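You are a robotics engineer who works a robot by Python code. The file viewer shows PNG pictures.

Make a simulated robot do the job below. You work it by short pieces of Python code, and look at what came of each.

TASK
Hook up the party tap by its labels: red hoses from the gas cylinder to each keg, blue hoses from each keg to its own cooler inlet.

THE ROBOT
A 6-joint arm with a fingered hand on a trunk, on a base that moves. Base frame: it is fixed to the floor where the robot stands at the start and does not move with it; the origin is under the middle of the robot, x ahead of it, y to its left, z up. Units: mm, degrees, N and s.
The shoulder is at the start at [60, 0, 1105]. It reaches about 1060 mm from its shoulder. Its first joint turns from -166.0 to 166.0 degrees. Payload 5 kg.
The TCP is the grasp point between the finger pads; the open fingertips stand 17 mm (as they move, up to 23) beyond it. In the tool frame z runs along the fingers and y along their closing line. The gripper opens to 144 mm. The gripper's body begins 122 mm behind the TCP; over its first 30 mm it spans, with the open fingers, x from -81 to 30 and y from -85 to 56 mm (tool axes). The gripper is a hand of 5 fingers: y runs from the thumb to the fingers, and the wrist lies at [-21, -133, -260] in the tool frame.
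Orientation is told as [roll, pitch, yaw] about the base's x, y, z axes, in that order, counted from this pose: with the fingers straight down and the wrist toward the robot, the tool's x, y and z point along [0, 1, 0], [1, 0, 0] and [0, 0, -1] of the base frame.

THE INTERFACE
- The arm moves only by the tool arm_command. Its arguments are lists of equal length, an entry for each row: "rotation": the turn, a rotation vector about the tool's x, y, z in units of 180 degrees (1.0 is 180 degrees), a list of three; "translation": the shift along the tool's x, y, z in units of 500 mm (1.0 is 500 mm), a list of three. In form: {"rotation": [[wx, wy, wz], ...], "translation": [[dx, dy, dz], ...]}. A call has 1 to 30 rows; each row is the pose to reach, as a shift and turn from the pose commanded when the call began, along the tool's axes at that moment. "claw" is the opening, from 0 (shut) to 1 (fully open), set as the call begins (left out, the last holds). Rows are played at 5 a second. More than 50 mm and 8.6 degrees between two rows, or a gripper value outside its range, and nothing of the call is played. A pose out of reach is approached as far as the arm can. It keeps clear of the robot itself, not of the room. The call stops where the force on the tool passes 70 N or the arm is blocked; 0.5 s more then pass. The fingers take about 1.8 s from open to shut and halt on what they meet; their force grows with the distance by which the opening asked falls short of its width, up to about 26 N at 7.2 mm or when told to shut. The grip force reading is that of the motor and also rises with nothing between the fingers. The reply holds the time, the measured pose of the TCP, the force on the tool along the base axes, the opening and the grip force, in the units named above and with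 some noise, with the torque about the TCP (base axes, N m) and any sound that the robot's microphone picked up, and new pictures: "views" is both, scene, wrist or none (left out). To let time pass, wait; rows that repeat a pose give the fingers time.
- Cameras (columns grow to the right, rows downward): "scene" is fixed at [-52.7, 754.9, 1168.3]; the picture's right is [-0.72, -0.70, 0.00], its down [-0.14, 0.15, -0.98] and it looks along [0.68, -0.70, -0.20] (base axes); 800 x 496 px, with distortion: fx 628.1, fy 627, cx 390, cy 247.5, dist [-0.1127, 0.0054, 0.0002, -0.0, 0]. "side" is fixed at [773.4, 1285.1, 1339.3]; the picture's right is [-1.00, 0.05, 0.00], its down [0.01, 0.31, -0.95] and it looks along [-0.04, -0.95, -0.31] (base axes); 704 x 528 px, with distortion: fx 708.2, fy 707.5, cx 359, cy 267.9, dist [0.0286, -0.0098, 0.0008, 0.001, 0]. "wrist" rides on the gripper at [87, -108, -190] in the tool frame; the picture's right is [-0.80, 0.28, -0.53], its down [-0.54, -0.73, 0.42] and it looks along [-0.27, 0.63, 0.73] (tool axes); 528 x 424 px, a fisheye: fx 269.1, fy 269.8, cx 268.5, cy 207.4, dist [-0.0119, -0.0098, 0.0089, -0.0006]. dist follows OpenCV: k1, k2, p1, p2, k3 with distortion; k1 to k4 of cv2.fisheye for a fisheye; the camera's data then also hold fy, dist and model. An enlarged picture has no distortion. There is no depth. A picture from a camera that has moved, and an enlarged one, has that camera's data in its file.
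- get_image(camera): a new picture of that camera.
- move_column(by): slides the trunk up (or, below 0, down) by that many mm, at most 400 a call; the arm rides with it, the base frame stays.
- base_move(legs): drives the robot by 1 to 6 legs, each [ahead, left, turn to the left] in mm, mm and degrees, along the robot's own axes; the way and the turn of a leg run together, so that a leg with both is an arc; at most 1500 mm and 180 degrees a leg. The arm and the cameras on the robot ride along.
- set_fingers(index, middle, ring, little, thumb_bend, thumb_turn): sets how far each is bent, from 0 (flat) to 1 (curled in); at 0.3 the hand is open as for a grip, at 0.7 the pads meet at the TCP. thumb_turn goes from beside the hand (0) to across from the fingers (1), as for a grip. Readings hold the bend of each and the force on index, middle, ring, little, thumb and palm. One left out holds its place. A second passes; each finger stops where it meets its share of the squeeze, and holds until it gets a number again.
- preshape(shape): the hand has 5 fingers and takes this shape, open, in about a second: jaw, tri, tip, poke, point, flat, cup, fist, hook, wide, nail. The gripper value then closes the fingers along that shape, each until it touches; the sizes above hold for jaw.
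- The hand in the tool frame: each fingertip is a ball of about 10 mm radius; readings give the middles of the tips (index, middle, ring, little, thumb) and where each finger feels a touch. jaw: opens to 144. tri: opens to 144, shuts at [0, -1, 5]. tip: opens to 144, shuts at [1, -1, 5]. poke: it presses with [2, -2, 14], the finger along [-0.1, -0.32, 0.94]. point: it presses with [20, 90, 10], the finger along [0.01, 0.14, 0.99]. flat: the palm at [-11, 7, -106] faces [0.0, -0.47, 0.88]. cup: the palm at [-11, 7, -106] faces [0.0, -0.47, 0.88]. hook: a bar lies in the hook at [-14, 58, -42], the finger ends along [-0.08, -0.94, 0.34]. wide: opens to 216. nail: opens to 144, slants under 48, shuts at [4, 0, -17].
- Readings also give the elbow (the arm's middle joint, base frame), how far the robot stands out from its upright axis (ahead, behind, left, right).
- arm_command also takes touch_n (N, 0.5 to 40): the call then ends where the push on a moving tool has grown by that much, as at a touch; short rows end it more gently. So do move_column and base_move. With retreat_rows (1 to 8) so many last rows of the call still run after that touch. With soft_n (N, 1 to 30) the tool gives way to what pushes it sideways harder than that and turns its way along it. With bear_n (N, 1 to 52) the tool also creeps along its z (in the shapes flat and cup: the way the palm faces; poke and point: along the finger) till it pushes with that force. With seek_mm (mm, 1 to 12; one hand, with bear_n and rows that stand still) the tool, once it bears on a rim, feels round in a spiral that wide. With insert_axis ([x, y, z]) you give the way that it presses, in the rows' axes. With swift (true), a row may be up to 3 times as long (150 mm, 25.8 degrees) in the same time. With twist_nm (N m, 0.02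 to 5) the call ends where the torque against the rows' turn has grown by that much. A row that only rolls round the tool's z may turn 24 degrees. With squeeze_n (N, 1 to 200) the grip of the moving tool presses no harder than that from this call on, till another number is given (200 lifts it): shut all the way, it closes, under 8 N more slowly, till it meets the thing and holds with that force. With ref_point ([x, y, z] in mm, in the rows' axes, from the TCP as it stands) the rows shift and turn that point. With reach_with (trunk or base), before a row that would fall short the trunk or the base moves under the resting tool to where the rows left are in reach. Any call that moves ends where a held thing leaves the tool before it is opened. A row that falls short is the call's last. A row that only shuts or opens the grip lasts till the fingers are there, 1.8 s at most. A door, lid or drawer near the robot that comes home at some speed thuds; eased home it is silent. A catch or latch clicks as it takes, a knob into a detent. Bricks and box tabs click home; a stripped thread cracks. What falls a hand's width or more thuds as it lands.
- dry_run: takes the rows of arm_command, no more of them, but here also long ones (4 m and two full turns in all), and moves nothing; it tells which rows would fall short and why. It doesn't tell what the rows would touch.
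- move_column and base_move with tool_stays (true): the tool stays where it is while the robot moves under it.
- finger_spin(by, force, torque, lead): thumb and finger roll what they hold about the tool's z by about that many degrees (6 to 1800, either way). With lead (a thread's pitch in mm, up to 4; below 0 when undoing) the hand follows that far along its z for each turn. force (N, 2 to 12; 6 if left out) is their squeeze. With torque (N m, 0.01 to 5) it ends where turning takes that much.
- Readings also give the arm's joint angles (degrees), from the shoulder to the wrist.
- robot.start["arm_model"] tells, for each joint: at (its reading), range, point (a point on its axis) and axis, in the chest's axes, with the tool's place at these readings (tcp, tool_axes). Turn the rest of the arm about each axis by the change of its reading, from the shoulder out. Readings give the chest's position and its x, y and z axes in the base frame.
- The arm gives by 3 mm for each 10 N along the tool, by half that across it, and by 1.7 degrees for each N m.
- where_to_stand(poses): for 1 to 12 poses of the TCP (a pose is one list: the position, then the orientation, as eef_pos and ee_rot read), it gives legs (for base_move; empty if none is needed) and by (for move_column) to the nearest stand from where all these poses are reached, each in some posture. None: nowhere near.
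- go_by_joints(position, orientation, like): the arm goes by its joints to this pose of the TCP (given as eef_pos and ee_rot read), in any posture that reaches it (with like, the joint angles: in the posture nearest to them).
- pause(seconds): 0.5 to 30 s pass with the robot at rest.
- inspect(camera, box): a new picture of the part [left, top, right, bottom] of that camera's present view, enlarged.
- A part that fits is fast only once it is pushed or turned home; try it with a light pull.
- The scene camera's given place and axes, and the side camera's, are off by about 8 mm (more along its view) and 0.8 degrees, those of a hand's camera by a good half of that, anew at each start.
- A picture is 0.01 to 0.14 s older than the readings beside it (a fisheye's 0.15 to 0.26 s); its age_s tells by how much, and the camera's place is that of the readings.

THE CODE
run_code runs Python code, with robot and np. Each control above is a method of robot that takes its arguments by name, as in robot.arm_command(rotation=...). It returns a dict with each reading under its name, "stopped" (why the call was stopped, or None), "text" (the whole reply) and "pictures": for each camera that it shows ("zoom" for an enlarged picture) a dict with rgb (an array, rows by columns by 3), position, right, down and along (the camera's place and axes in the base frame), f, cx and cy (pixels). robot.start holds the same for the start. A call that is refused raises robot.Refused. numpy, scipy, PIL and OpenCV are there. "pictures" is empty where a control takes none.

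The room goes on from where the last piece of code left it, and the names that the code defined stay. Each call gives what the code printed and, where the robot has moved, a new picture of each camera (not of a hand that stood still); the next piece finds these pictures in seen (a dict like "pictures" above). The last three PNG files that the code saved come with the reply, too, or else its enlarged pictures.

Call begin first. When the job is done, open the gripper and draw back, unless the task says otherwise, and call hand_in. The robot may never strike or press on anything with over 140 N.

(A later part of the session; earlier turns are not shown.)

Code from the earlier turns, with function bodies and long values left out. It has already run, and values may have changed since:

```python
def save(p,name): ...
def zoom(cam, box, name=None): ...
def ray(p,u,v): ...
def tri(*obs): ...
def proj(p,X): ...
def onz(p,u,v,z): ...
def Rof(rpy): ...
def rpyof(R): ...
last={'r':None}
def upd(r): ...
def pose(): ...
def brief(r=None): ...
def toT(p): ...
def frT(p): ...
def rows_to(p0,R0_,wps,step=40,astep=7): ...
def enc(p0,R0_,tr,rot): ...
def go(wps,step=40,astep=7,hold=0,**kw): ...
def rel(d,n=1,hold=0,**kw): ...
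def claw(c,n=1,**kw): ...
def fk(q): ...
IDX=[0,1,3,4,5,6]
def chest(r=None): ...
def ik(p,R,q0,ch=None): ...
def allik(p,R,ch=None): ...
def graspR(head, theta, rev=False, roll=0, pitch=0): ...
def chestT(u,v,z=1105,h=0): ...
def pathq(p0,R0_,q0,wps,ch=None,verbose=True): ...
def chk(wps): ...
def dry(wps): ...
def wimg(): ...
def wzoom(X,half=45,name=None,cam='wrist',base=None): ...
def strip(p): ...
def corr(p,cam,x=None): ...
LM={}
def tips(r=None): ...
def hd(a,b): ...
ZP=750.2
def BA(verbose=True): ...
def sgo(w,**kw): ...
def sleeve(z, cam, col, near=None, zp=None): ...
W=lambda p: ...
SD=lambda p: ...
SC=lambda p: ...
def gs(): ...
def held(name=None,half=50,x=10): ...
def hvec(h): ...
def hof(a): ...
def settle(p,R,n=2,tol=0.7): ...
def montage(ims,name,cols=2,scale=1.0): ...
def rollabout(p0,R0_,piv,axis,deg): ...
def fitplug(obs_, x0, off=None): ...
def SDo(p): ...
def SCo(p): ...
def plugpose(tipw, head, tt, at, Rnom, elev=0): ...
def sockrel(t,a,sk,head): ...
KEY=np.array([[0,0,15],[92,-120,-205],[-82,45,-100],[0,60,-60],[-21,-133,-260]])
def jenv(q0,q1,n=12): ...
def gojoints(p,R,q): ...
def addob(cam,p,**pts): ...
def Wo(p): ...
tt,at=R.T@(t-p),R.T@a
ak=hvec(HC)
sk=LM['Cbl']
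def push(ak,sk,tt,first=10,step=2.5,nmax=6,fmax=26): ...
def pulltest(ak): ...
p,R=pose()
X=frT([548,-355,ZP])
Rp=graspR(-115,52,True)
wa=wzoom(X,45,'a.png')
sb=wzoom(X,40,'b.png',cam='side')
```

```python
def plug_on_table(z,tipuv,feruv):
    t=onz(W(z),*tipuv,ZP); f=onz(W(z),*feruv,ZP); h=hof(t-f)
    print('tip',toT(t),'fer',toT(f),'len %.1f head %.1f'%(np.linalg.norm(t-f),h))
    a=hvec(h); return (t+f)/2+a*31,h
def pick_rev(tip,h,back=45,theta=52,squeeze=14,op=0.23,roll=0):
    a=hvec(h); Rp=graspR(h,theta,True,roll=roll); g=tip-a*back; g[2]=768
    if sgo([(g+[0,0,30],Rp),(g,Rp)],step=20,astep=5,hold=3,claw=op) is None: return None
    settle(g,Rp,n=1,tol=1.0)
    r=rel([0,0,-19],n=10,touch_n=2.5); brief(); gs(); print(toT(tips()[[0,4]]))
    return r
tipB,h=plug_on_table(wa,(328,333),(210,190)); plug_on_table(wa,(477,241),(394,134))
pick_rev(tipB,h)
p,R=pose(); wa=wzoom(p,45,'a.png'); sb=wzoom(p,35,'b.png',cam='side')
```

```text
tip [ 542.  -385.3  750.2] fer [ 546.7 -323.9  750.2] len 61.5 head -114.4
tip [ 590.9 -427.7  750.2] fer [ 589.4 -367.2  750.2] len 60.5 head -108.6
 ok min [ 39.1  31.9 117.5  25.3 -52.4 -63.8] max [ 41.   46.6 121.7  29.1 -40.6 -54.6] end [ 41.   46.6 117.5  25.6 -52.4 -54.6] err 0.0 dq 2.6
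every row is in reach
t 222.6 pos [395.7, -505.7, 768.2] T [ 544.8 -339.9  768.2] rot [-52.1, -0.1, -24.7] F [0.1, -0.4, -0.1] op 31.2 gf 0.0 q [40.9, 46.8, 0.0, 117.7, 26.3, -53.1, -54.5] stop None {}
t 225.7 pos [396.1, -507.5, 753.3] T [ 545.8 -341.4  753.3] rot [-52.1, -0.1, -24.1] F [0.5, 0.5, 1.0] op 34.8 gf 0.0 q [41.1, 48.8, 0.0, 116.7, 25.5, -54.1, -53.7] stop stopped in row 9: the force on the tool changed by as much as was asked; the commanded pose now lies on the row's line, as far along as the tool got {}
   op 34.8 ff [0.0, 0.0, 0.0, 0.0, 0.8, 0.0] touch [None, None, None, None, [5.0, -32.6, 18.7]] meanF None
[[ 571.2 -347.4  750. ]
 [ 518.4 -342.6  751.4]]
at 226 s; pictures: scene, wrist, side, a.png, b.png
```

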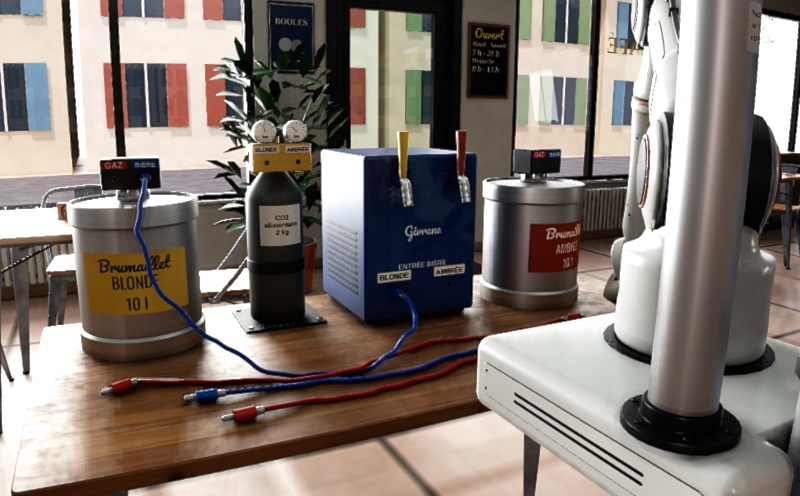

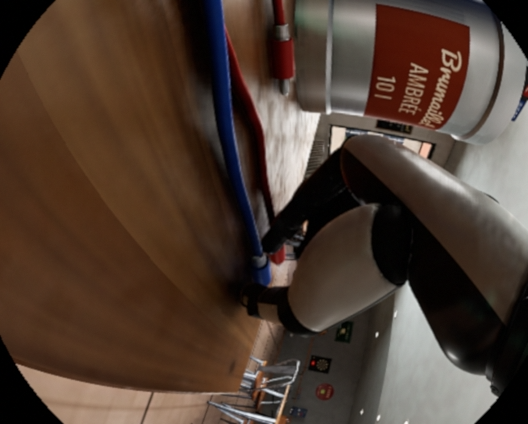

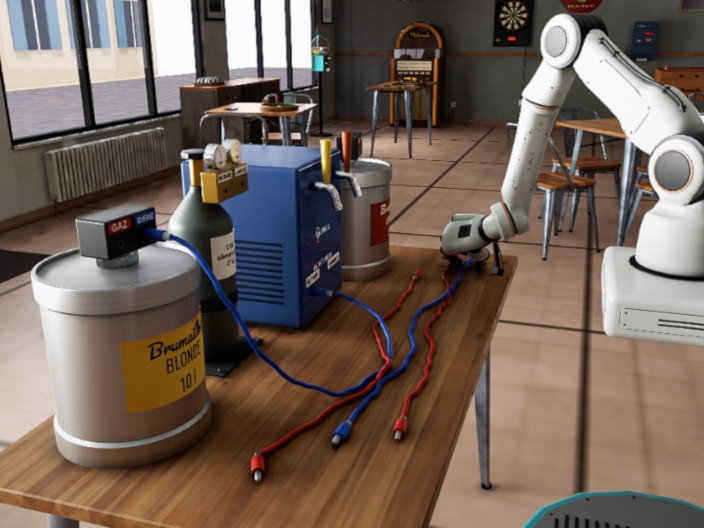

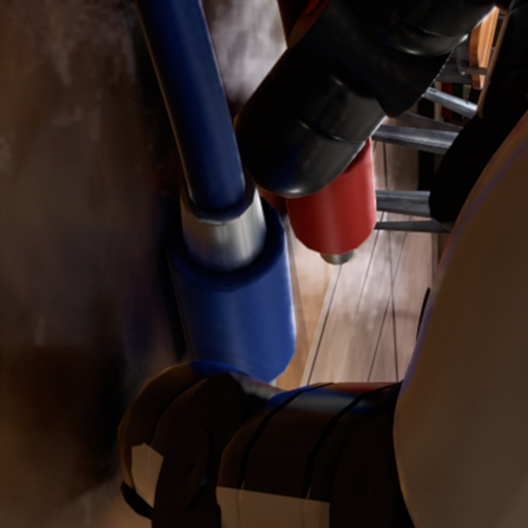

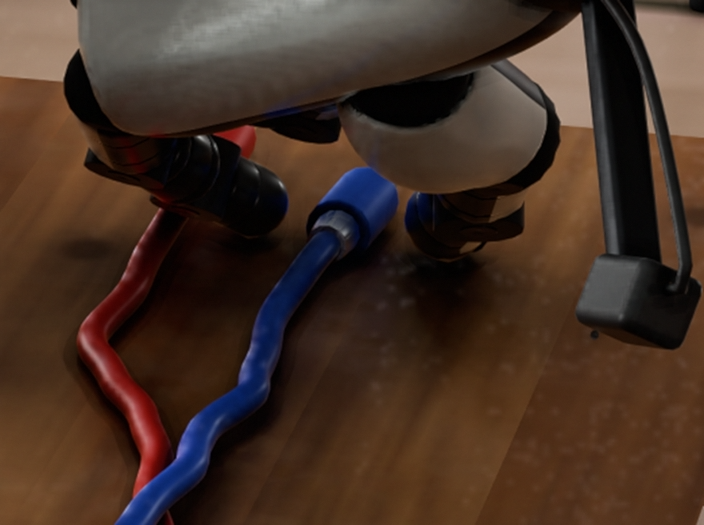

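```python
r=claw(0.0,n=8,squeeze_n=20); brief(); gs()
def wfix():
    return zoom('wrist',[222,228,302,298])
ims=[wfix()['rgb']]
p0,R0_=pose(); Rp=graspR(h,52,True)
for T_ in ([555,-330,790],[570,-300,860],[590,-280,930]):
    r=sgo([(frT(T_),Rp)],step=20,hold=2,claw=0.0); gs()
    ims.append(wfix()['rgb'])
    if r is None or r['stopped']: break
montage(ims,'a.png',cols=2)
```

```text
t 228.2 pos [396.2, -507.6, 753.7] T [ 545.9 -341.5  753.7] rot [-52.1, -0.1, -24.1] F [0.4, -0.2, 2.2] op 14.1 gf 8.5 q [41.1, 48.8, 0.0, 116.7, 25.5, -54.2, -53.6] stop None {}
   op 14.1 ff [14.3, 0.0, 0.0, 0.0, 12.3, 0.0] touch [[2.3, 8.6, 7.0], None, None, None, [-0.5, -8.1, 3.2]] meanF [0.21, -0.1, 1.56]
 ok min [ 39.2  43.2 117.7  26.6 -52.1 -56.7] max [ 40.2  46.  118.9  27.9 -50.2 -55.1] end [ 39.2  43.2 118.9  27.9 -50.2 -56.7] err 0.0 dq 2.8
every row is in reach
t 229.2 pos [408.4, -499.4, 790.9] T [ 554.6 -329.6  790.9] rot [-52.0, -0.1, -24.1] F [-1.3, 0.0, -0.7] op 14.5 gf 8.8 q [39.1, 43.1, 0.0, 119.2, 27.6, -50.6, -56.5] stop None {}
   op 14.5 ff [7.6, 0.1, 0.0, 0.0, 7.7, 0.1] touch [[0.9, 8.2, 4.9], None, None, None, [-0.4, -7.3, 4.2]] meanF [0.06, 0.04, 0.3]
 ok min [ 34.8  32.  120.4  28.8 -48.6 -64.5] max [ 38.2  40.2 123.2  34.4 -43.2 -58. ] end [ 34.8  32.  123.2  34.4 -43.2 -64.5] err 0.0 dq 2.8
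every row is in reach
t 230.5 pos [433.3, -476.4, 858.1] T [ 570.1 -299.5  858.1] rot [-52.2, -0.1, -24.3] F [-0.3, 0.2, -1.2] op 13.2 gf 8.8 q [34.6, 32.3, 0.0, 123.3, 34.8, -43.8, -64.3] stop None {}
   op 13.2 ff [7.4, 0.0, 0.1, 0.1, 7.4, 0.0] touch [[1.5, 8.3, 6.3], None, None, None, [-0.5, -8.0, 3.6]] meanF [0.36, 0.33, 0.46]
 ok min [ 31.1  22.6 123.4  36.3 -41.5 -77.8] max [ 33.8  29.8 123.6  44.5 -34.7 -66.9] end [ 31.1  22.6 123.4  44.5 -34.7 -77.8] err 0.0 dq 4.1
every row is in reach
t 232.0 pos [458.5, -466.3, 933.3] T [ 590.3 -281.4  933.3] rot [-51.9, 0.3, -24.4] F [-0.3, 0.8, -0.7] op 13.6 gf 9.0 q [31.0, 22.5, 0.0, 123.1, 45.6, -34.1, -79.4] stop None {}
   op 13.6 ff [7.4, 0.0, 0.0, 0.0, 7.5, 0.0] touch [[0.9, 9.7, 6.5], None, None, None, [0.0, -7.6, 3.7]] meanF [0.08, -0.44, -0.26]
at 232 s; pictures: scene, wrist, side, a.png
```

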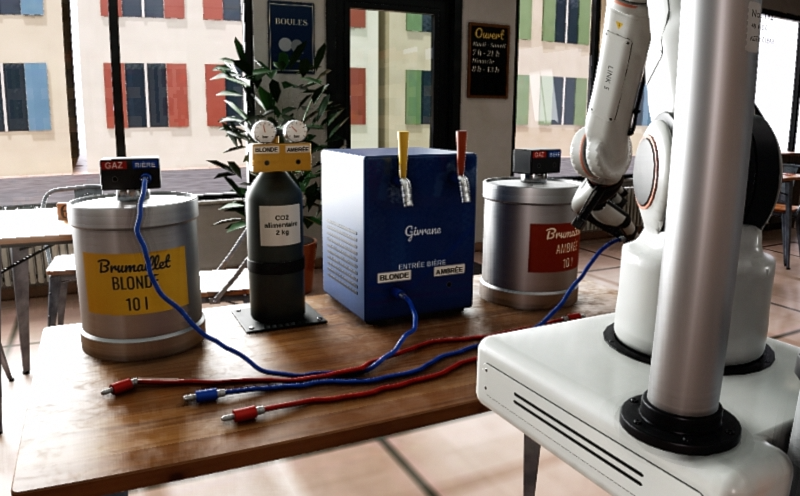

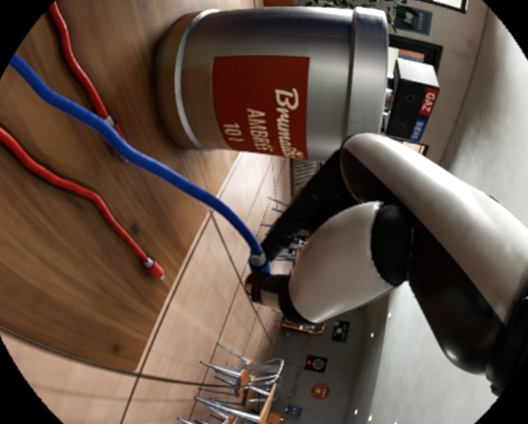

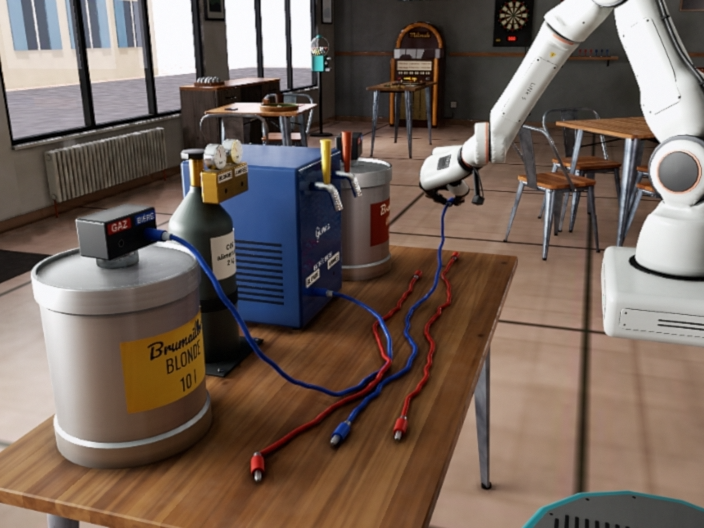

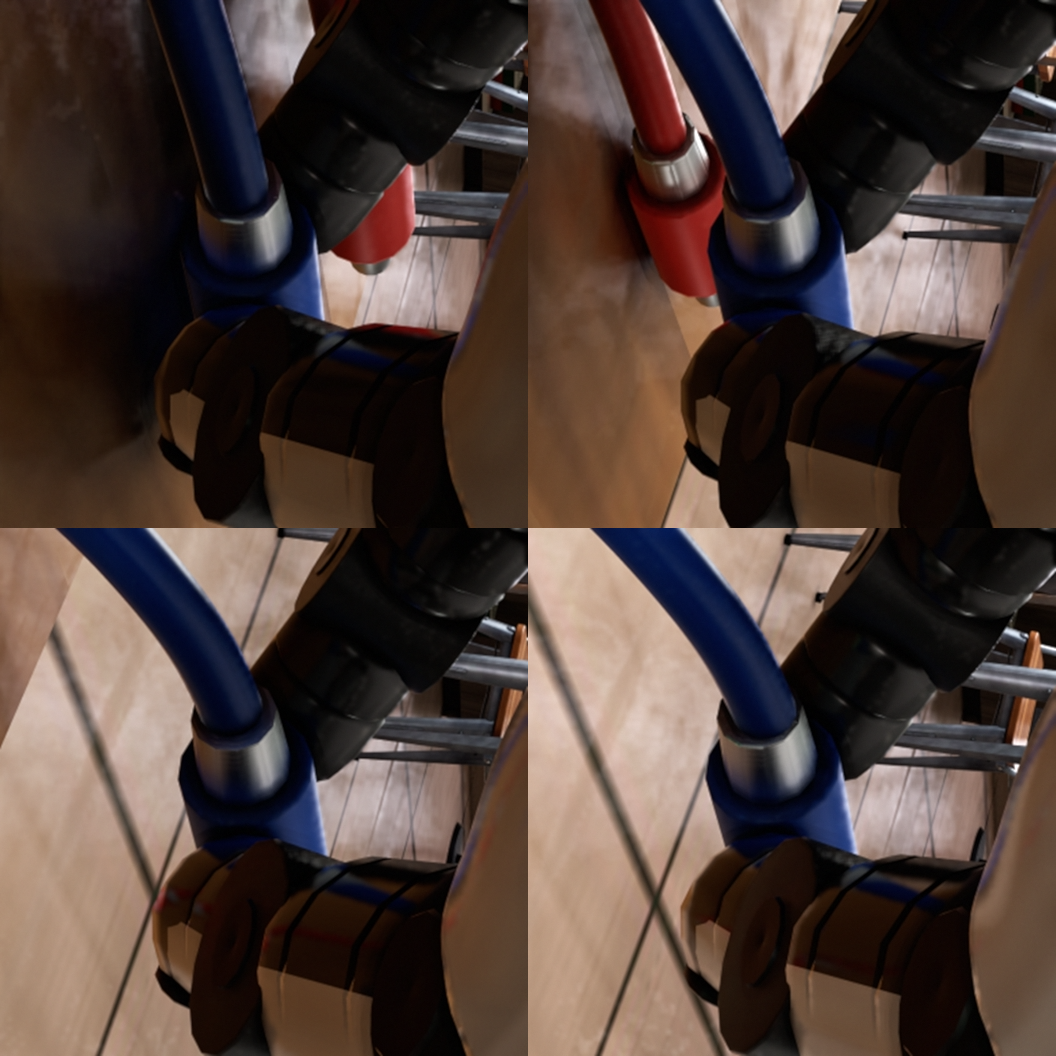

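```python
ims=[]
r=sgo([(frT([620,-260,1040]),Rp)],step=20,hold=2,claw=0.0,squeeze_n=200); gs(); ims.append(wfix()['rgb'])
for i in range(3):
    if r['stopped']: break
    r=upd(robot.pause(seconds=2)); print(r['clock'],r['gripper_force']); gs(); ims.append(wfix()['rgb'])
    if min(r['finger forces'][0],r['finger forces'][4])<4: break
montage(ims,'a.png',cols=2)
```

```text
ok min [  27.    12.   118.2   48.7  -31.9 -112.8] max [ 30.5  20.3 122.5  74.6 -25.5 -83.6] end [  27.    12.   118.2   74.6  -25.5 -112.8] err 0.0 dq 6.7
every row is in reach
t 233.9 pos [494.7, -456.0, 1038.1] T [ 620.8 -259.3 1038.1] rot [-52.1, 0.0, -24.3] F [-0.5, -0.2, -0.5] op 12.2 gf 11.6 q [26.7, 12.1, 0.0, 118.5, 74.1, -26.1, -111.9] stop None {}
   op 12.2 ff [11.1, 0.0, 0.0, 0.1, 11.1, 0.0] touch [[0.9, 7.9, 5.1], None, None, None, [-0.5, -7.8, 3.8]] meanF [-0.12, 0.46, -0.45]
236.0 11.6
   op 12.2 ff [11.1, 0.0, 0.0, 0.1, 11.2, 0.1] touch [[1.9, 8.0, 5.7], None, None, None, [0.3, -8.4, 4.7]] meanF [0.11, 0.03, -0.3]
238.0 11.8
   op 12.2 ff [10.9, 0.1, 0.0, 0.0, 10.8, 0.0] touch [[0.4, 7.5, 6.8], None, None, None, [0.7, -8.0, 4.1]] meanF [-0.1, 0.23, -0.38]
240.0 11.9
   op 12.2 ff [10.9, 0.0, 0.0, 0.0, 11.0, 0.0] touch [[0.5, 8.0, 6.3], None, None, None, [-0.4, -8.0, 3.6]] meanF [0.0, 0.03, -0.26]
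at 240 s; pictures: scene, wrist, side, a.png
```

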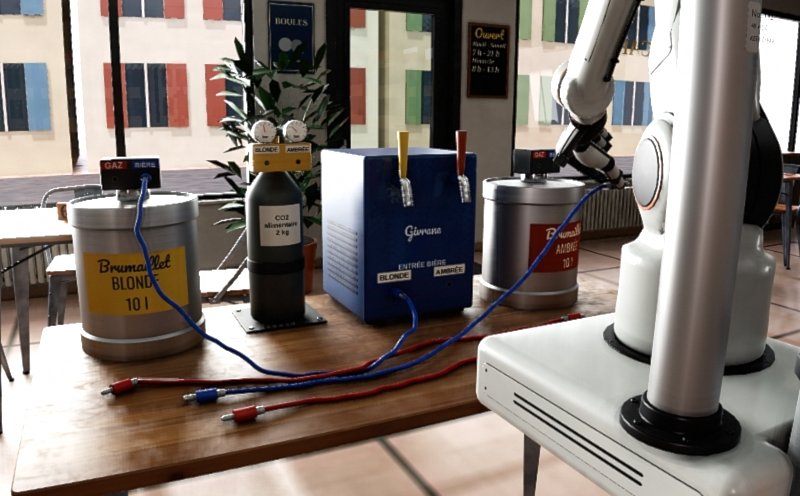

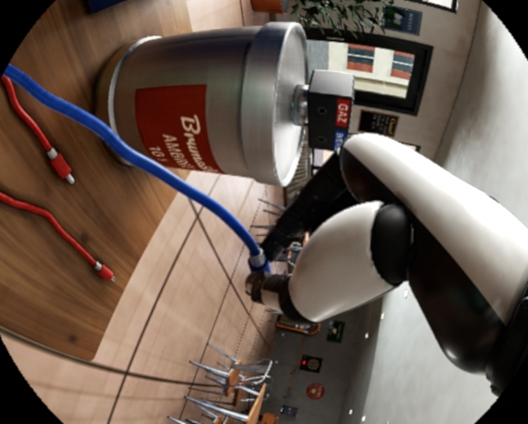

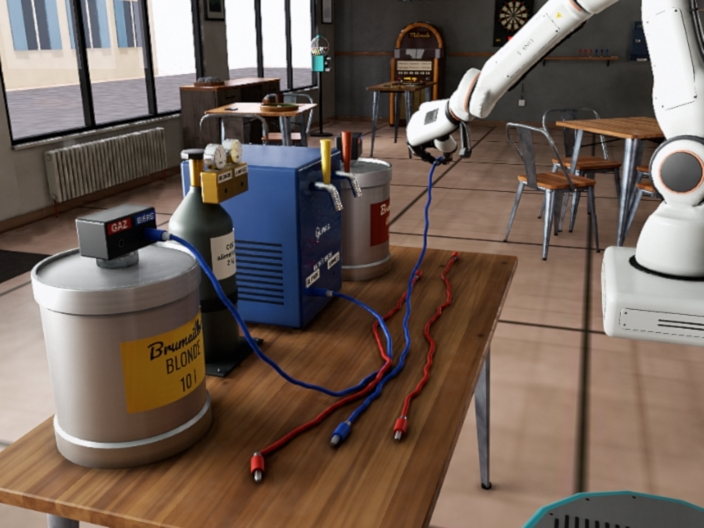

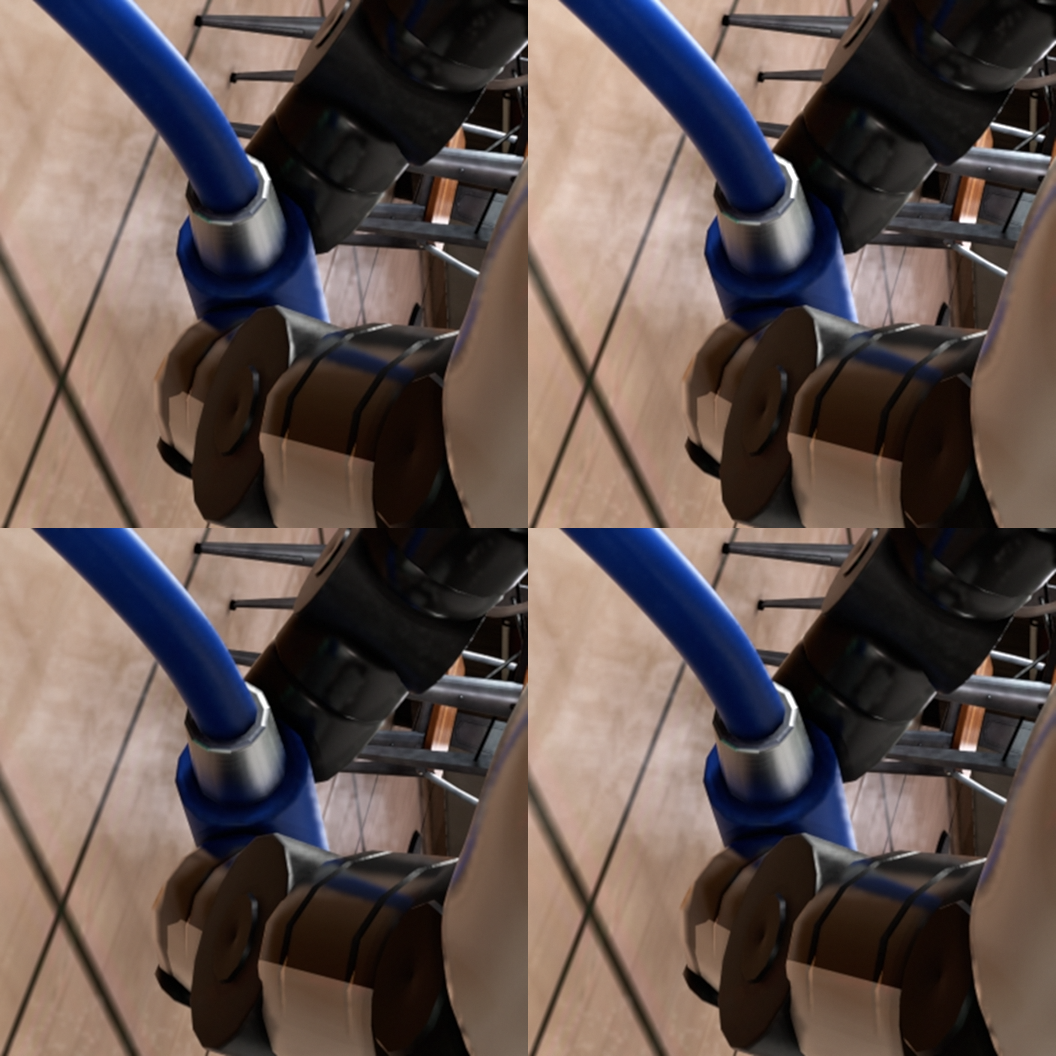

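```python
wb=wzoom((LM['K2gas']+LM['K2beer'])/2,45,'b.png'); print(proj(W(wb),[LM['K2gas'],LM['K2beer']]))
Rp=graspR(-108,52,True)
r=sgo([(frT([625,-300,900]),Rp),(frT([640,-335,800]),Rp),(frT([640,-340,766]),Rp)],step=20,hold=2); gs()
r=rel([0,0,-15],n=8,touch_n=2); brief()
r=claw(0.23,n=4)
r=sgo([(frT([640,-340,800]),Rp),(frT([600,-250,930]),Rp)],step=25,hold=2)
```

```text
[[243.1 200. ]
 [232.1 367.8]]
 ok min [  27.8   14.1  105.2   22.1  -43.6 -104.8] max [ 36.8  51.4 119.1  66.1 -25.7 -58.3] end [ 36.8  51.4 105.2  22.1 -43.6 -58.3] err 0.0 dq 7.2
every row is in reach
t 244.1 pos [483.8, -537.5, 766.0] T [ 638.5 -339.6  766. ] rot [-51.7, 0.1, -18.5] F [0.3, 0.4, -1.3] op 11.9 gf 11.1 q [36.5, 51.2, 0.0, 105.6, 23.1, -43.6, -58.7] stop None {}
   op 11.9 ff [11.5, 0.1, 0.0, 0.0, 11.4, 0.1] touch [[0.0, 9.2, 5.5], None, None, None, [0.9, -8.0, 4.3]] meanF [0.09, 0.03, -0.73]
t 246.2 pos [485.5, -537.0, 755.7] T [ 639.9 -338.6  755.7] rot [-51.8, 0.1, -18.5] F [0.3, -0.7, 2.3] op 12.8 gf 13.9 q [36.4, 52.8, 0.0, 104.7, 23.1, -44.4, -58.2] stop stopped in row 8: the force on the tool changed by as much as was asked; the commanded pose now lies on the row's line, as far along as the tool got {}
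 ok min [ 30.1  20.6 105.6  22.  -43.  -71.5] max [ 36.7  50.7 126.7  34.3 -34.3 -58.8] end [ 30.1  20.6 126.7  34.3 -34.3 -71.5] err 0.0 dq 3.0
every row is in reach
t 250.9 pos [478.0, -438.2, 930.6] T [ 599.  -248.3  930.6] rot [-52.0, -0.4, -17.9] F [-0.8, -1.2, -0.3] op 31.2 gf 0.0 q [30.1, 20.6, 0.0, 127.2, 33.7, -34.9, -70.4] stop None {}
at 251 s; pictures: scene, wrist, side, b.png
```

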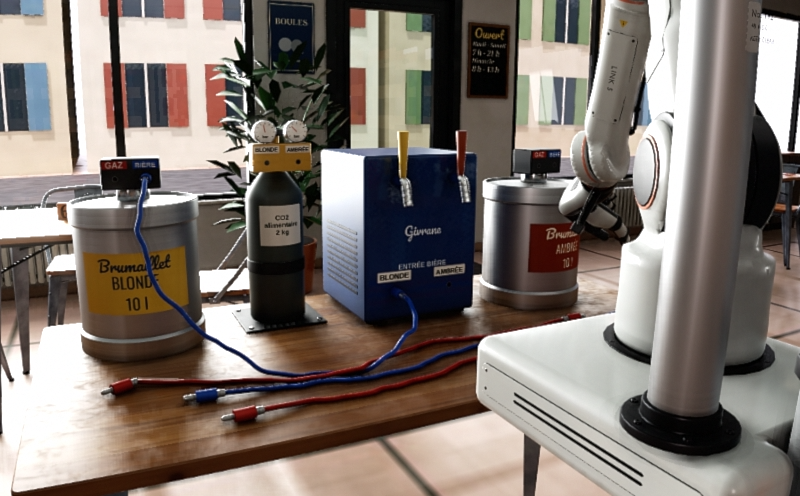

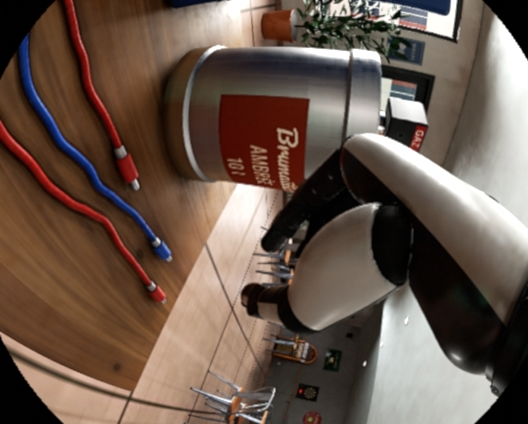

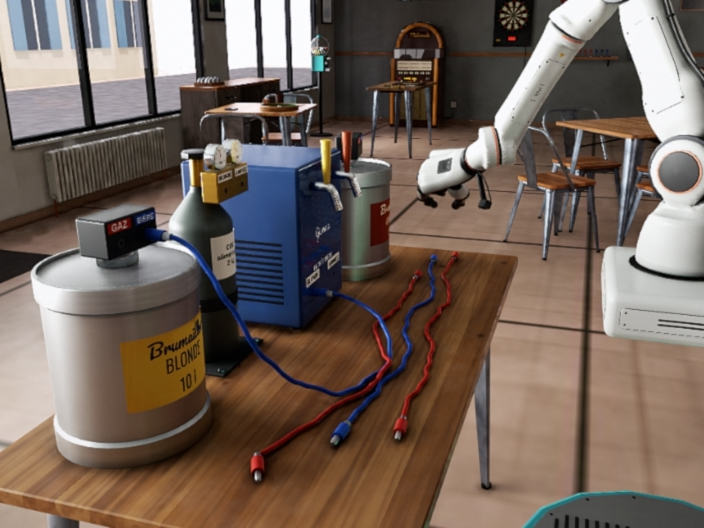

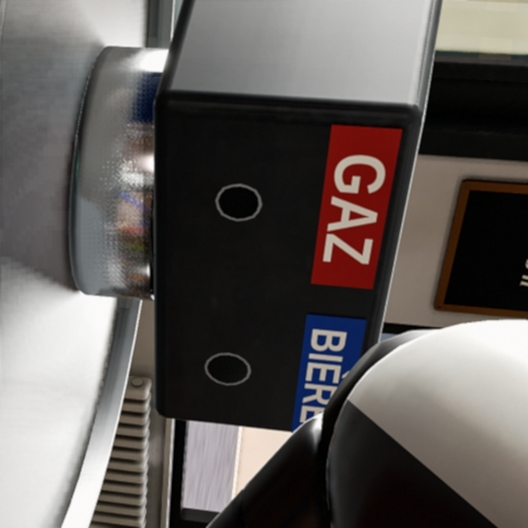

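```python
addob('wrist',wb,K2gas=(238.5,202),K2beer=(228,369))
def RV(hT,theta=52,**k): return graspR(hT-20,theta,True,**k)
X=frT([600,558,ZP])
w1=[(frT([640,0,940]),RV(-50)),(frT([680,250,930]),RV(0)),(frT([650,480,900]),RV(50)),(frT([600,548,860]),RV(88))]
w2=[(frT([600,548,753]),RV(88)),(frT([605,530,830]),RV(80)),(frT([660,450,860]),RV(20)),(frT([690,250,870]),RV(-40)),(frT([690,80,850]),RV(-35)),(frT([715,10,816]),RV(0)),(frT([785,10,816]),RV(0))]
Q,ok=chk(w1); dry(w1); Q2,ok=chk(w1+w2); dry(w1+w2)
c,C=chest()
for q in Q2[::6]:
    p,R,pts=fk(q); P=toT((KEY@R.T+p)@C.T+c); print('tip',P[0].round(),'cam',P[1].round(),'wrist',P[4].round(),'knuckle',P[2].round(),q[IDX].round())
```

```text
ok min [ -18.1    8.9   72.3  -93.6 -105.6  -68. ] max [ 29.1  57.6 142.5  30.1 -35.   13.3] end [ -18.1   57.6   72.3  -93.6 -105.6   13.3] err 0.0 dq 3.7
every row is in reach
 ok min [ -19.3    8.9   65.8  -95.5 -105.6  -68. ] max [ 32.5  70.1 142.5  33.5 -35.   13.3] end [ 28.6  50.4  95.1 -76.1 -66.1  -6.5] err 0.0 dq 6.7
every row is in reach
tip [ 603. -241.  922.] cam [463. -22. 984.] wrist [ 452.  -50. 1107.] knuckle [ 644. -197. 1058.] [ 29.  19. 129.  30. -35. -68.]
tip [ 626. -125.  926.] cam [426.  41. 989.] wrist [ 424.   12. 1112.] knuckle [ 651.  -71. 1062.] [ 23.  13. 138.  11. -36. -56.]
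tip [648.  -9. 931.] cam [408.  90. 994.] wrist [ 415.   62. 1117.] knuckle [ 656.   51. 1066.] [ 15.   9. 142.  -5. -37. -47.]
tip [664.  82. 927.] cam [406. 104. 990.] wrist [ 421.   79. 1113.] knuckle [ 654.  141. 1063.] [ 12.  10. 142. -25. -41. -35.]
tip [680. 173. 924.] cam [427. 116. 987.] wrist [ 449.   97. 1110.] knuckle [ 652.  227. 1059.] [  8.  13. 138. -43. -46. -26.]
tip [690. 264. 919.] cam [466. 132. 982.] wrist [ 493.  121. 1105.] knuckle [ 648.  307. 1054.] [  4.  19. 130. -58. -52. -17.]
tip [679. 349. 908.] cam [506. 156. 971.] wrist [ 535.  153. 1094.] knuckle [ 625.  377. 1044.] [ -1.  24. 123. -69. -60. -11.]
tip [666. 433. 898.] cam [560. 197. 961.] wrist [ 589.  203. 1084.] knuckle [ 607.  444. 1033.] [ -7.  32. 112. -79. -68.  -4.]
tip [649. 500. 885.] cam [619. 243. 948.] wrist [ 645.  257. 1071.] knuckle [ 589.  492. 1020.] [-11.  41.  99. -86. -79.   2.]
tip [623. 533. 866.] cam [672. 278. 929.] wrist [ 692.  300. 1052.] knuckle [ 568.  508. 1002.] [-15.  49.  86. -92. -93.   8.]
tip [600. 560. 833.] cam [712. 326. 896.] wrist [ 726.  351. 1019.] knuckle [554. 521. 968.] [ -18.   60.   72.  -94. -105.   12.]
tip [602. 555. 763.] cam [706. 317. 826.] wrist [720. 343. 949.] knuckle [554. 518. 898.] [-18.  66.  70. -95. -99.   6.]
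tip [617. 529. 825.] cam [656. 273. 888.] wrist [ 676.  293. 1011.] knuckle [561. 506. 961.] [-14.  52.  88. -91. -88.   2.]
tip [637. 503. 834.] cam [594. 247. 897.] wrist [ 620.  261. 1020.] knuckle [577. 498. 970.] [-12.  44. 102. -82. -74.  -6.]
tip [656. 477. 843.] cam [536. 247. 906.] wrist [ 565.  251. 1029.] knuckle [597. 491. 979.] [-13.  37. 114. -68. -62. -15.]
tip [673. 443. 851.] cam [488. 261. 914.] wrist [ 517.  257. 1037.] knuckle [621. 475. 987.] [-15.  32. 123. -47. -53. -26.]
tip [682. 380. 854.] cam [450. 264. 917.] wrist [ 476.  250. 1040.] knuckle [643. 425. 990.] [-15.  28. 130. -24. -49. -37.]
tip [691. 316. 857.] cam [434. 278. 920.] wrist [ 455.  257. 1043.] knuckle [667. 372. 993.] [-17.  26. 133.   2. -47. -49.]
tip [698. 253. 860.] cam [442. 295. 923.] wrist [ 455.  269. 1046.] knuckle [693. 313. 996.] [-19.  26. 133.  29. -47. -60.]
tip [699. 148. 850.] cam [444. 192. 913.] wrist [ 457.  166. 1036.] knuckle [695. 209. 985.] [ -3.  26. 135.   9. -49. -50.]
tip [704.  63. 835.] cam [445.  70. 898.] wrist [ 462.   46. 1021.] knuckle [691. 121. 971.] [ 16.  30. 132. -24. -53. -38.]
tip [718.  31. 818.] cam [469. -40. 881.] wrist [ 492.  -58. 1004.] knuckle [688.  83. 954.] [ 28.  38. 119. -58. -60. -24.]
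tip [762.  10. 807.] cam [ 532. -110.  870.] wrist [ 558. -123.  993.] knuckle [722.  55. 942.] [ 30.  47. 102. -75. -67. -10.]
at 251 s; pictures: scene, wrist, side
```

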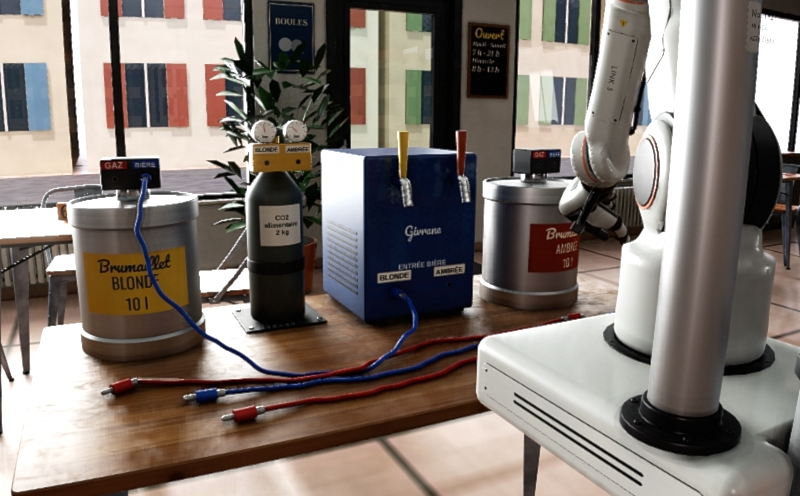

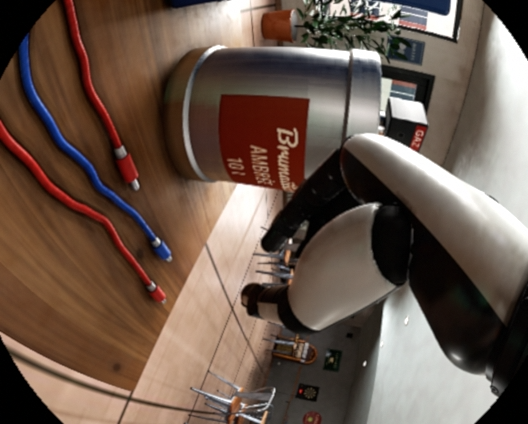

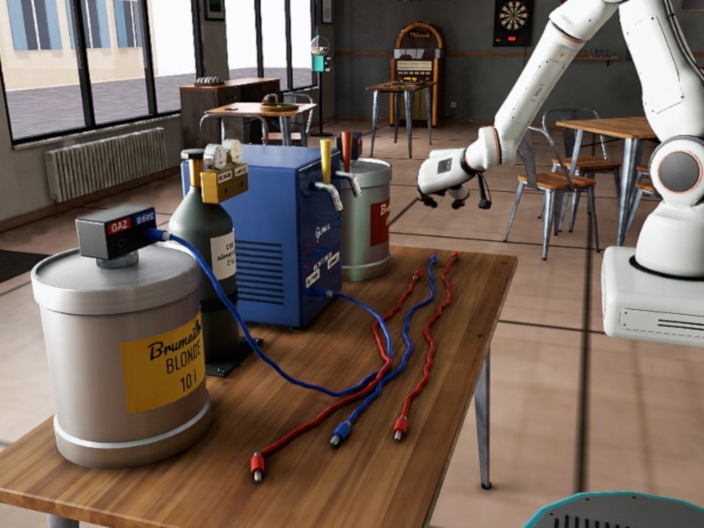

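```python
w1=[(frT([620,0,940]),RV(-50)),(frT([660,250,930]),RV(0)),(frT([640,480,900]),RV(50)),(frT([600,548,850]),RV(88))]
sgo(w1,step=35,astep=6,hold=3)
wa=wzoom(X,45,'a.png'); print(proj(W(wa),X)); sb=wzoom(X,40,'b.png',cam='side'); sc=wzoom(X,45,'c.png',cam='scene')
```

```text
ok min [ -18.1    6.6   71.9  -93.8 -105.   -67.8] max [ 29.2  58.7 145.7  29.9 -35.1  12.4] end [ -18.1   58.7   71.9  -93.8 -105.    12.4] err 0.0 dq 3.6
every row is in reach
t 259.2 pos [749.2, 310.3, 847.8] T [597.9 547.8 847.8] rot [-51.9, -0.2, 158.0] F [-0.3, -0.5, 0.0] op 31.2 gf 0.0 q [-18.1, 58.6, 0.0, 72.6, -94.0, -104.7, 12.0] stop None {}
[278.2 257.3]
at 259 s; pictures: scene, wrist, side, a.png, b.png, c.png
```

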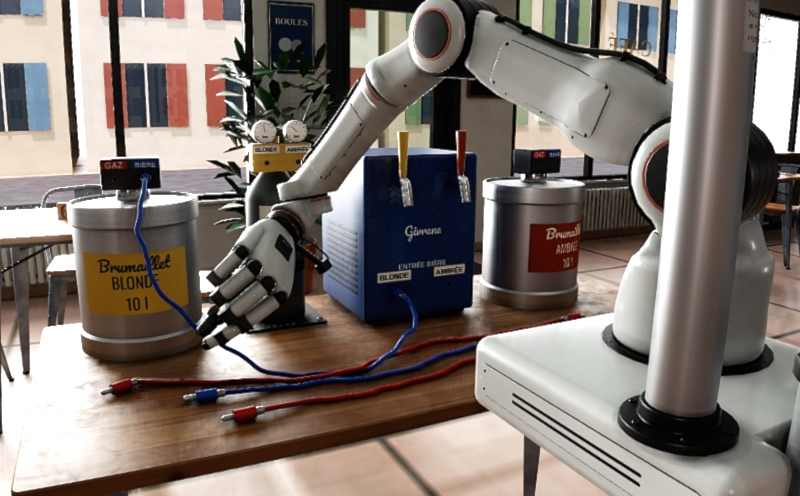

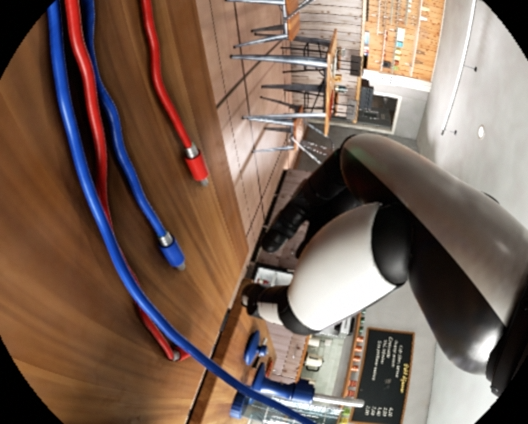

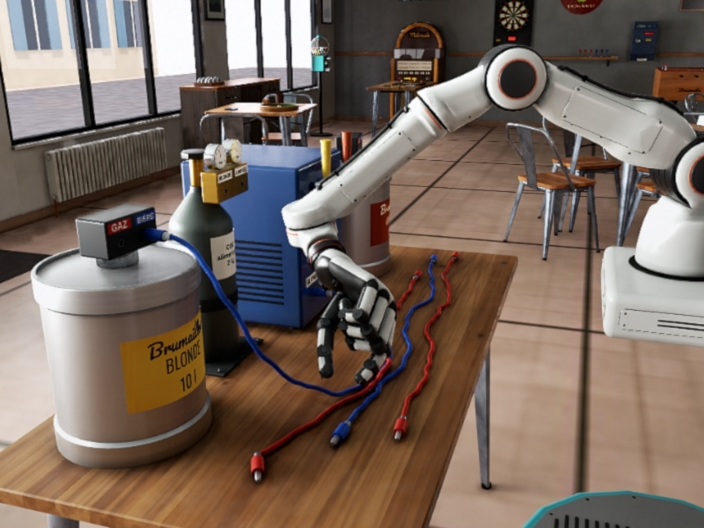

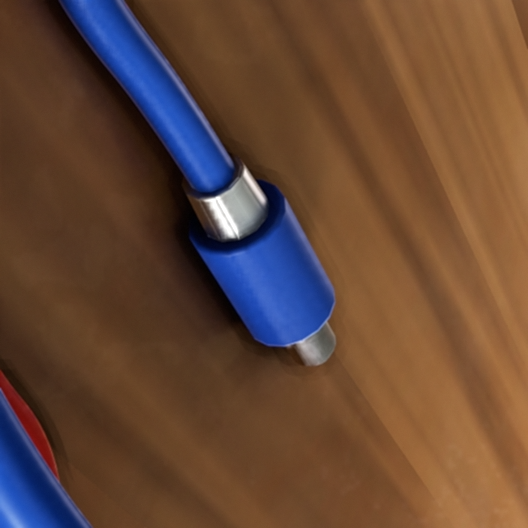

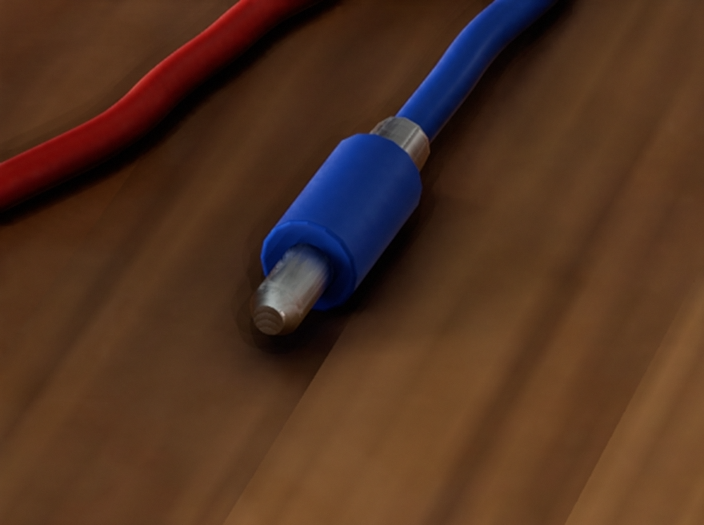

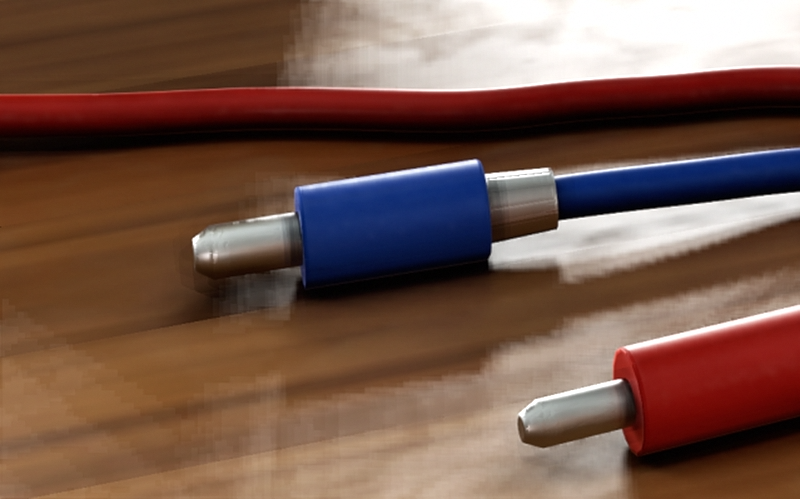

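```python
tipB,h=plug_on_table(wa,(320,349),(214,179))
t,a,e=fitplug([(SD(sb),267,320,0),(SD(sb),308,265,18),(SC(sc),193,253,0),(SC(sc),556,199,62)],np.r_[tipB,h,0]); print(toT(t),hof(a),e)
pick_rev(tipB,h,back=46)
p,R=pose(); wa=wzoom(p,45,'a.png'); sb=wzoom(p,45,'b.png',cam='side')
```

```text
tip [604.2 588.7 750.2] fer [601.7 528.2 750.2] len 60.6 head 67.6
[603.6 590.7 749.7] 65.38095499604495 0.3207880207153835
 ok min [ -18.    60.1   68.1  -95.4 -103.6    6.2] max [ -17.7   67.7   72.2  -94.3 -100.7   10.4] end [ -17.7   67.7   68.1  -95.4 -100.7    6.2] err 0.0 dq 2.0
every row is in reach
t 260.8 pos [751.6, 303.9, 768.1] T [602.3 542.6 768.1] rot [-51.8, 0.0, 157.6] F [0.4, -0.1, 0.3] op 31.2 gf 0.0 q [-17.7, 67.9, 0.0, 67.6, -95.6, -101.0, 6.7] stop None {}
t 263.2 pos [751.3, 303.6, 754.7] T [602.2 542.3 754.7] rot [-51.8, 0.0, 157.6] F [-0.4, -0.2, 0.1] op 33.6 gf 0.0 q [-17.7, 69.5, 0.0, 66.6, -95.8, -100.4, 5.9] stop stopped in row 9: the force on the tool changed by as much as was asked; the commanded pose now lies on the row's line, as far along as the tool got {}
   op 33.6 ff [0.1, 0.0, 0.0, 0.1, 0.6, 0.0] touch [None, None, None, None, [4.5, -32.2, 17.9]] meanF None
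[[576.6 546.9 751.2]
 [630.2 544.8 753.3]]
at 263 s; pictures: scene, wrist, side, a.png, b.png
```

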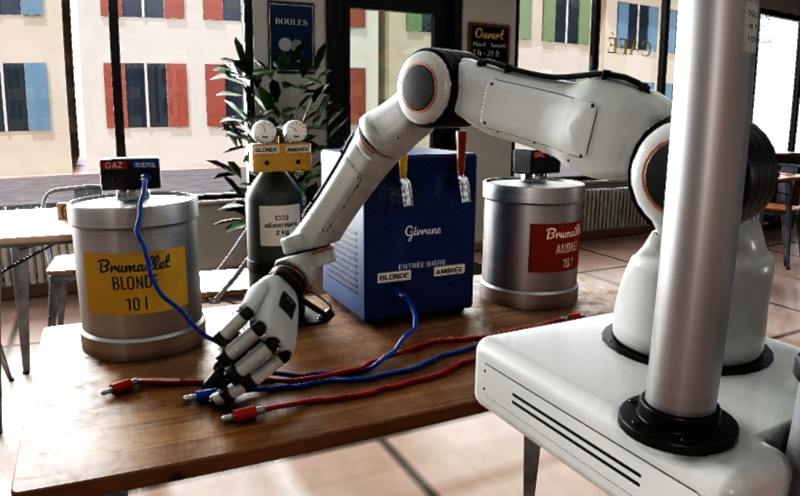

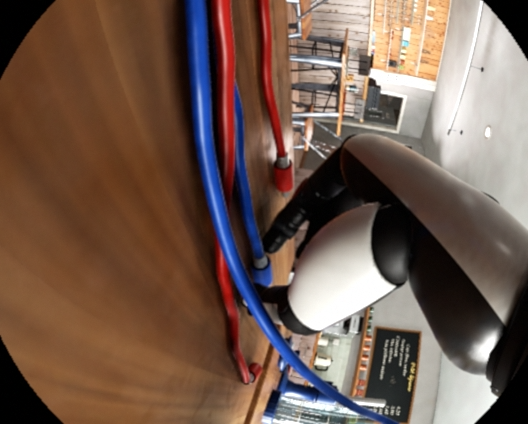

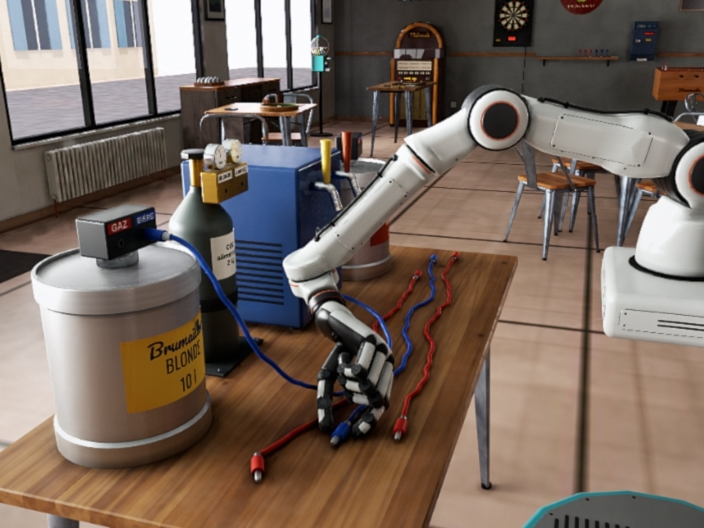

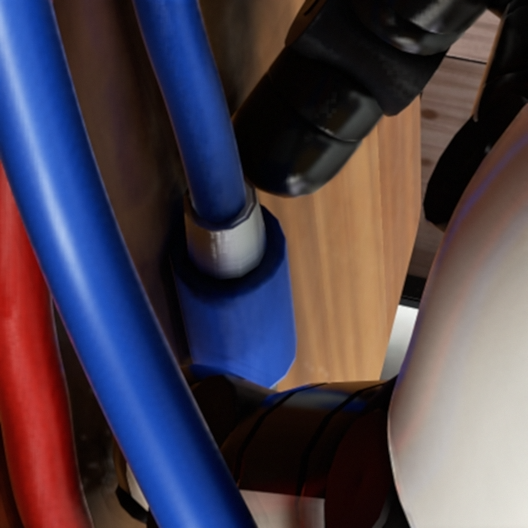

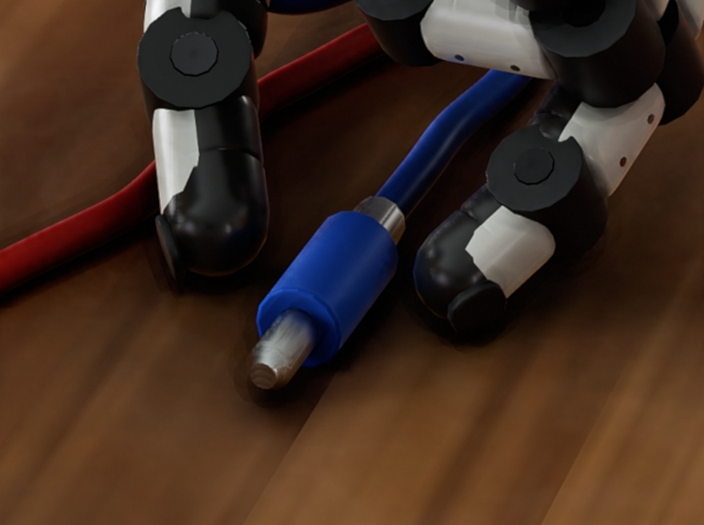

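```python
r=claw(0.0,n=8,squeeze_n=20); gs(); ims=[wfix()['rgb']]
r=sgo([(frT([603,535,790]),RV(87))],step=12,hold=1,claw=0.0,squeeze_n=200); gs(); ims.append(wfix()['rgb'])
r=sgo([(frT([605,520,830]),RV(78)),(frT([655,440,860]),RV(20)),(frT([675,300,870]),RV(-30))],step=25,astep=6,hold=1); gs(); ims.append(wfix()['rgb'])
montage(ims,'a.png',cols=3,scale=0.7)
```

```text
op 9.9 ff [24.1, 0.0, 0.0, 0.0, 18.9, 0.0] touch [[2.8, 12.1, 8.8], None, None, None, [1.1, -6.6, 3.5]] meanF [-0.6, 1.17, 3.06]
 ok min [ -17.3   64.4   68.9  -95.4 -101.3    6.2] max [ -16.9   66.9   70.9  -95.3 -100.9    6.7] end [ -16.9   64.4   70.9  -95.3 -101.3    6.7] err 0.0 dq 2.5
every row is in reach
t 266.3 pos [749.7, 296.7, 790.0] T [603.  535.2 790. ] rot [-51.7, 0.0, 157.1] F [-0.5, 0.2, -0.6] op 10.0 gf 11.4 q [-16.9, 64.5, 0.0, 70.5, -95.6, -101.3, 7.2] stop None {}
   op 10.0 ff [11.6, 0.0, 0.0, 0.1, 11.6, 0.0] touch [[1.4, 8.7, 5.4], None, None, None, [1.1, -6.4, 4.8]] meanF None
 ok min [-21.5  25.1  74.3 -95.2 -99.3 -56.6] max [-11.3  61.8 134.8  22.8 -47.1   6.1] end [-21.5  25.1 134.5  22.8 -47.1 -56.6] err 0.0 dq 4.7
every row is in reach
t 271.3 pos [736.9, 50.9, 868.0] T [675.1 299.9 868. ] rot [-51.9, -0.1, 39.8] F [0.2, 0.6, -0.5] op 10.2 gf 11.5 q [-21.4, 25.5, 0.0, 134.1, 22.6, -47.0, -56.5] stop None {}
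   op 10.2 ff [13.7, 0.1, 0.0, 0.0, 13.4, 0.1] touch [[1.3, 9.2, 5.7], None, None, None, [-0.1, -7.6, 4.4]] meanF None
at 271 s; pictures: scene, wrist, side, a.png
```

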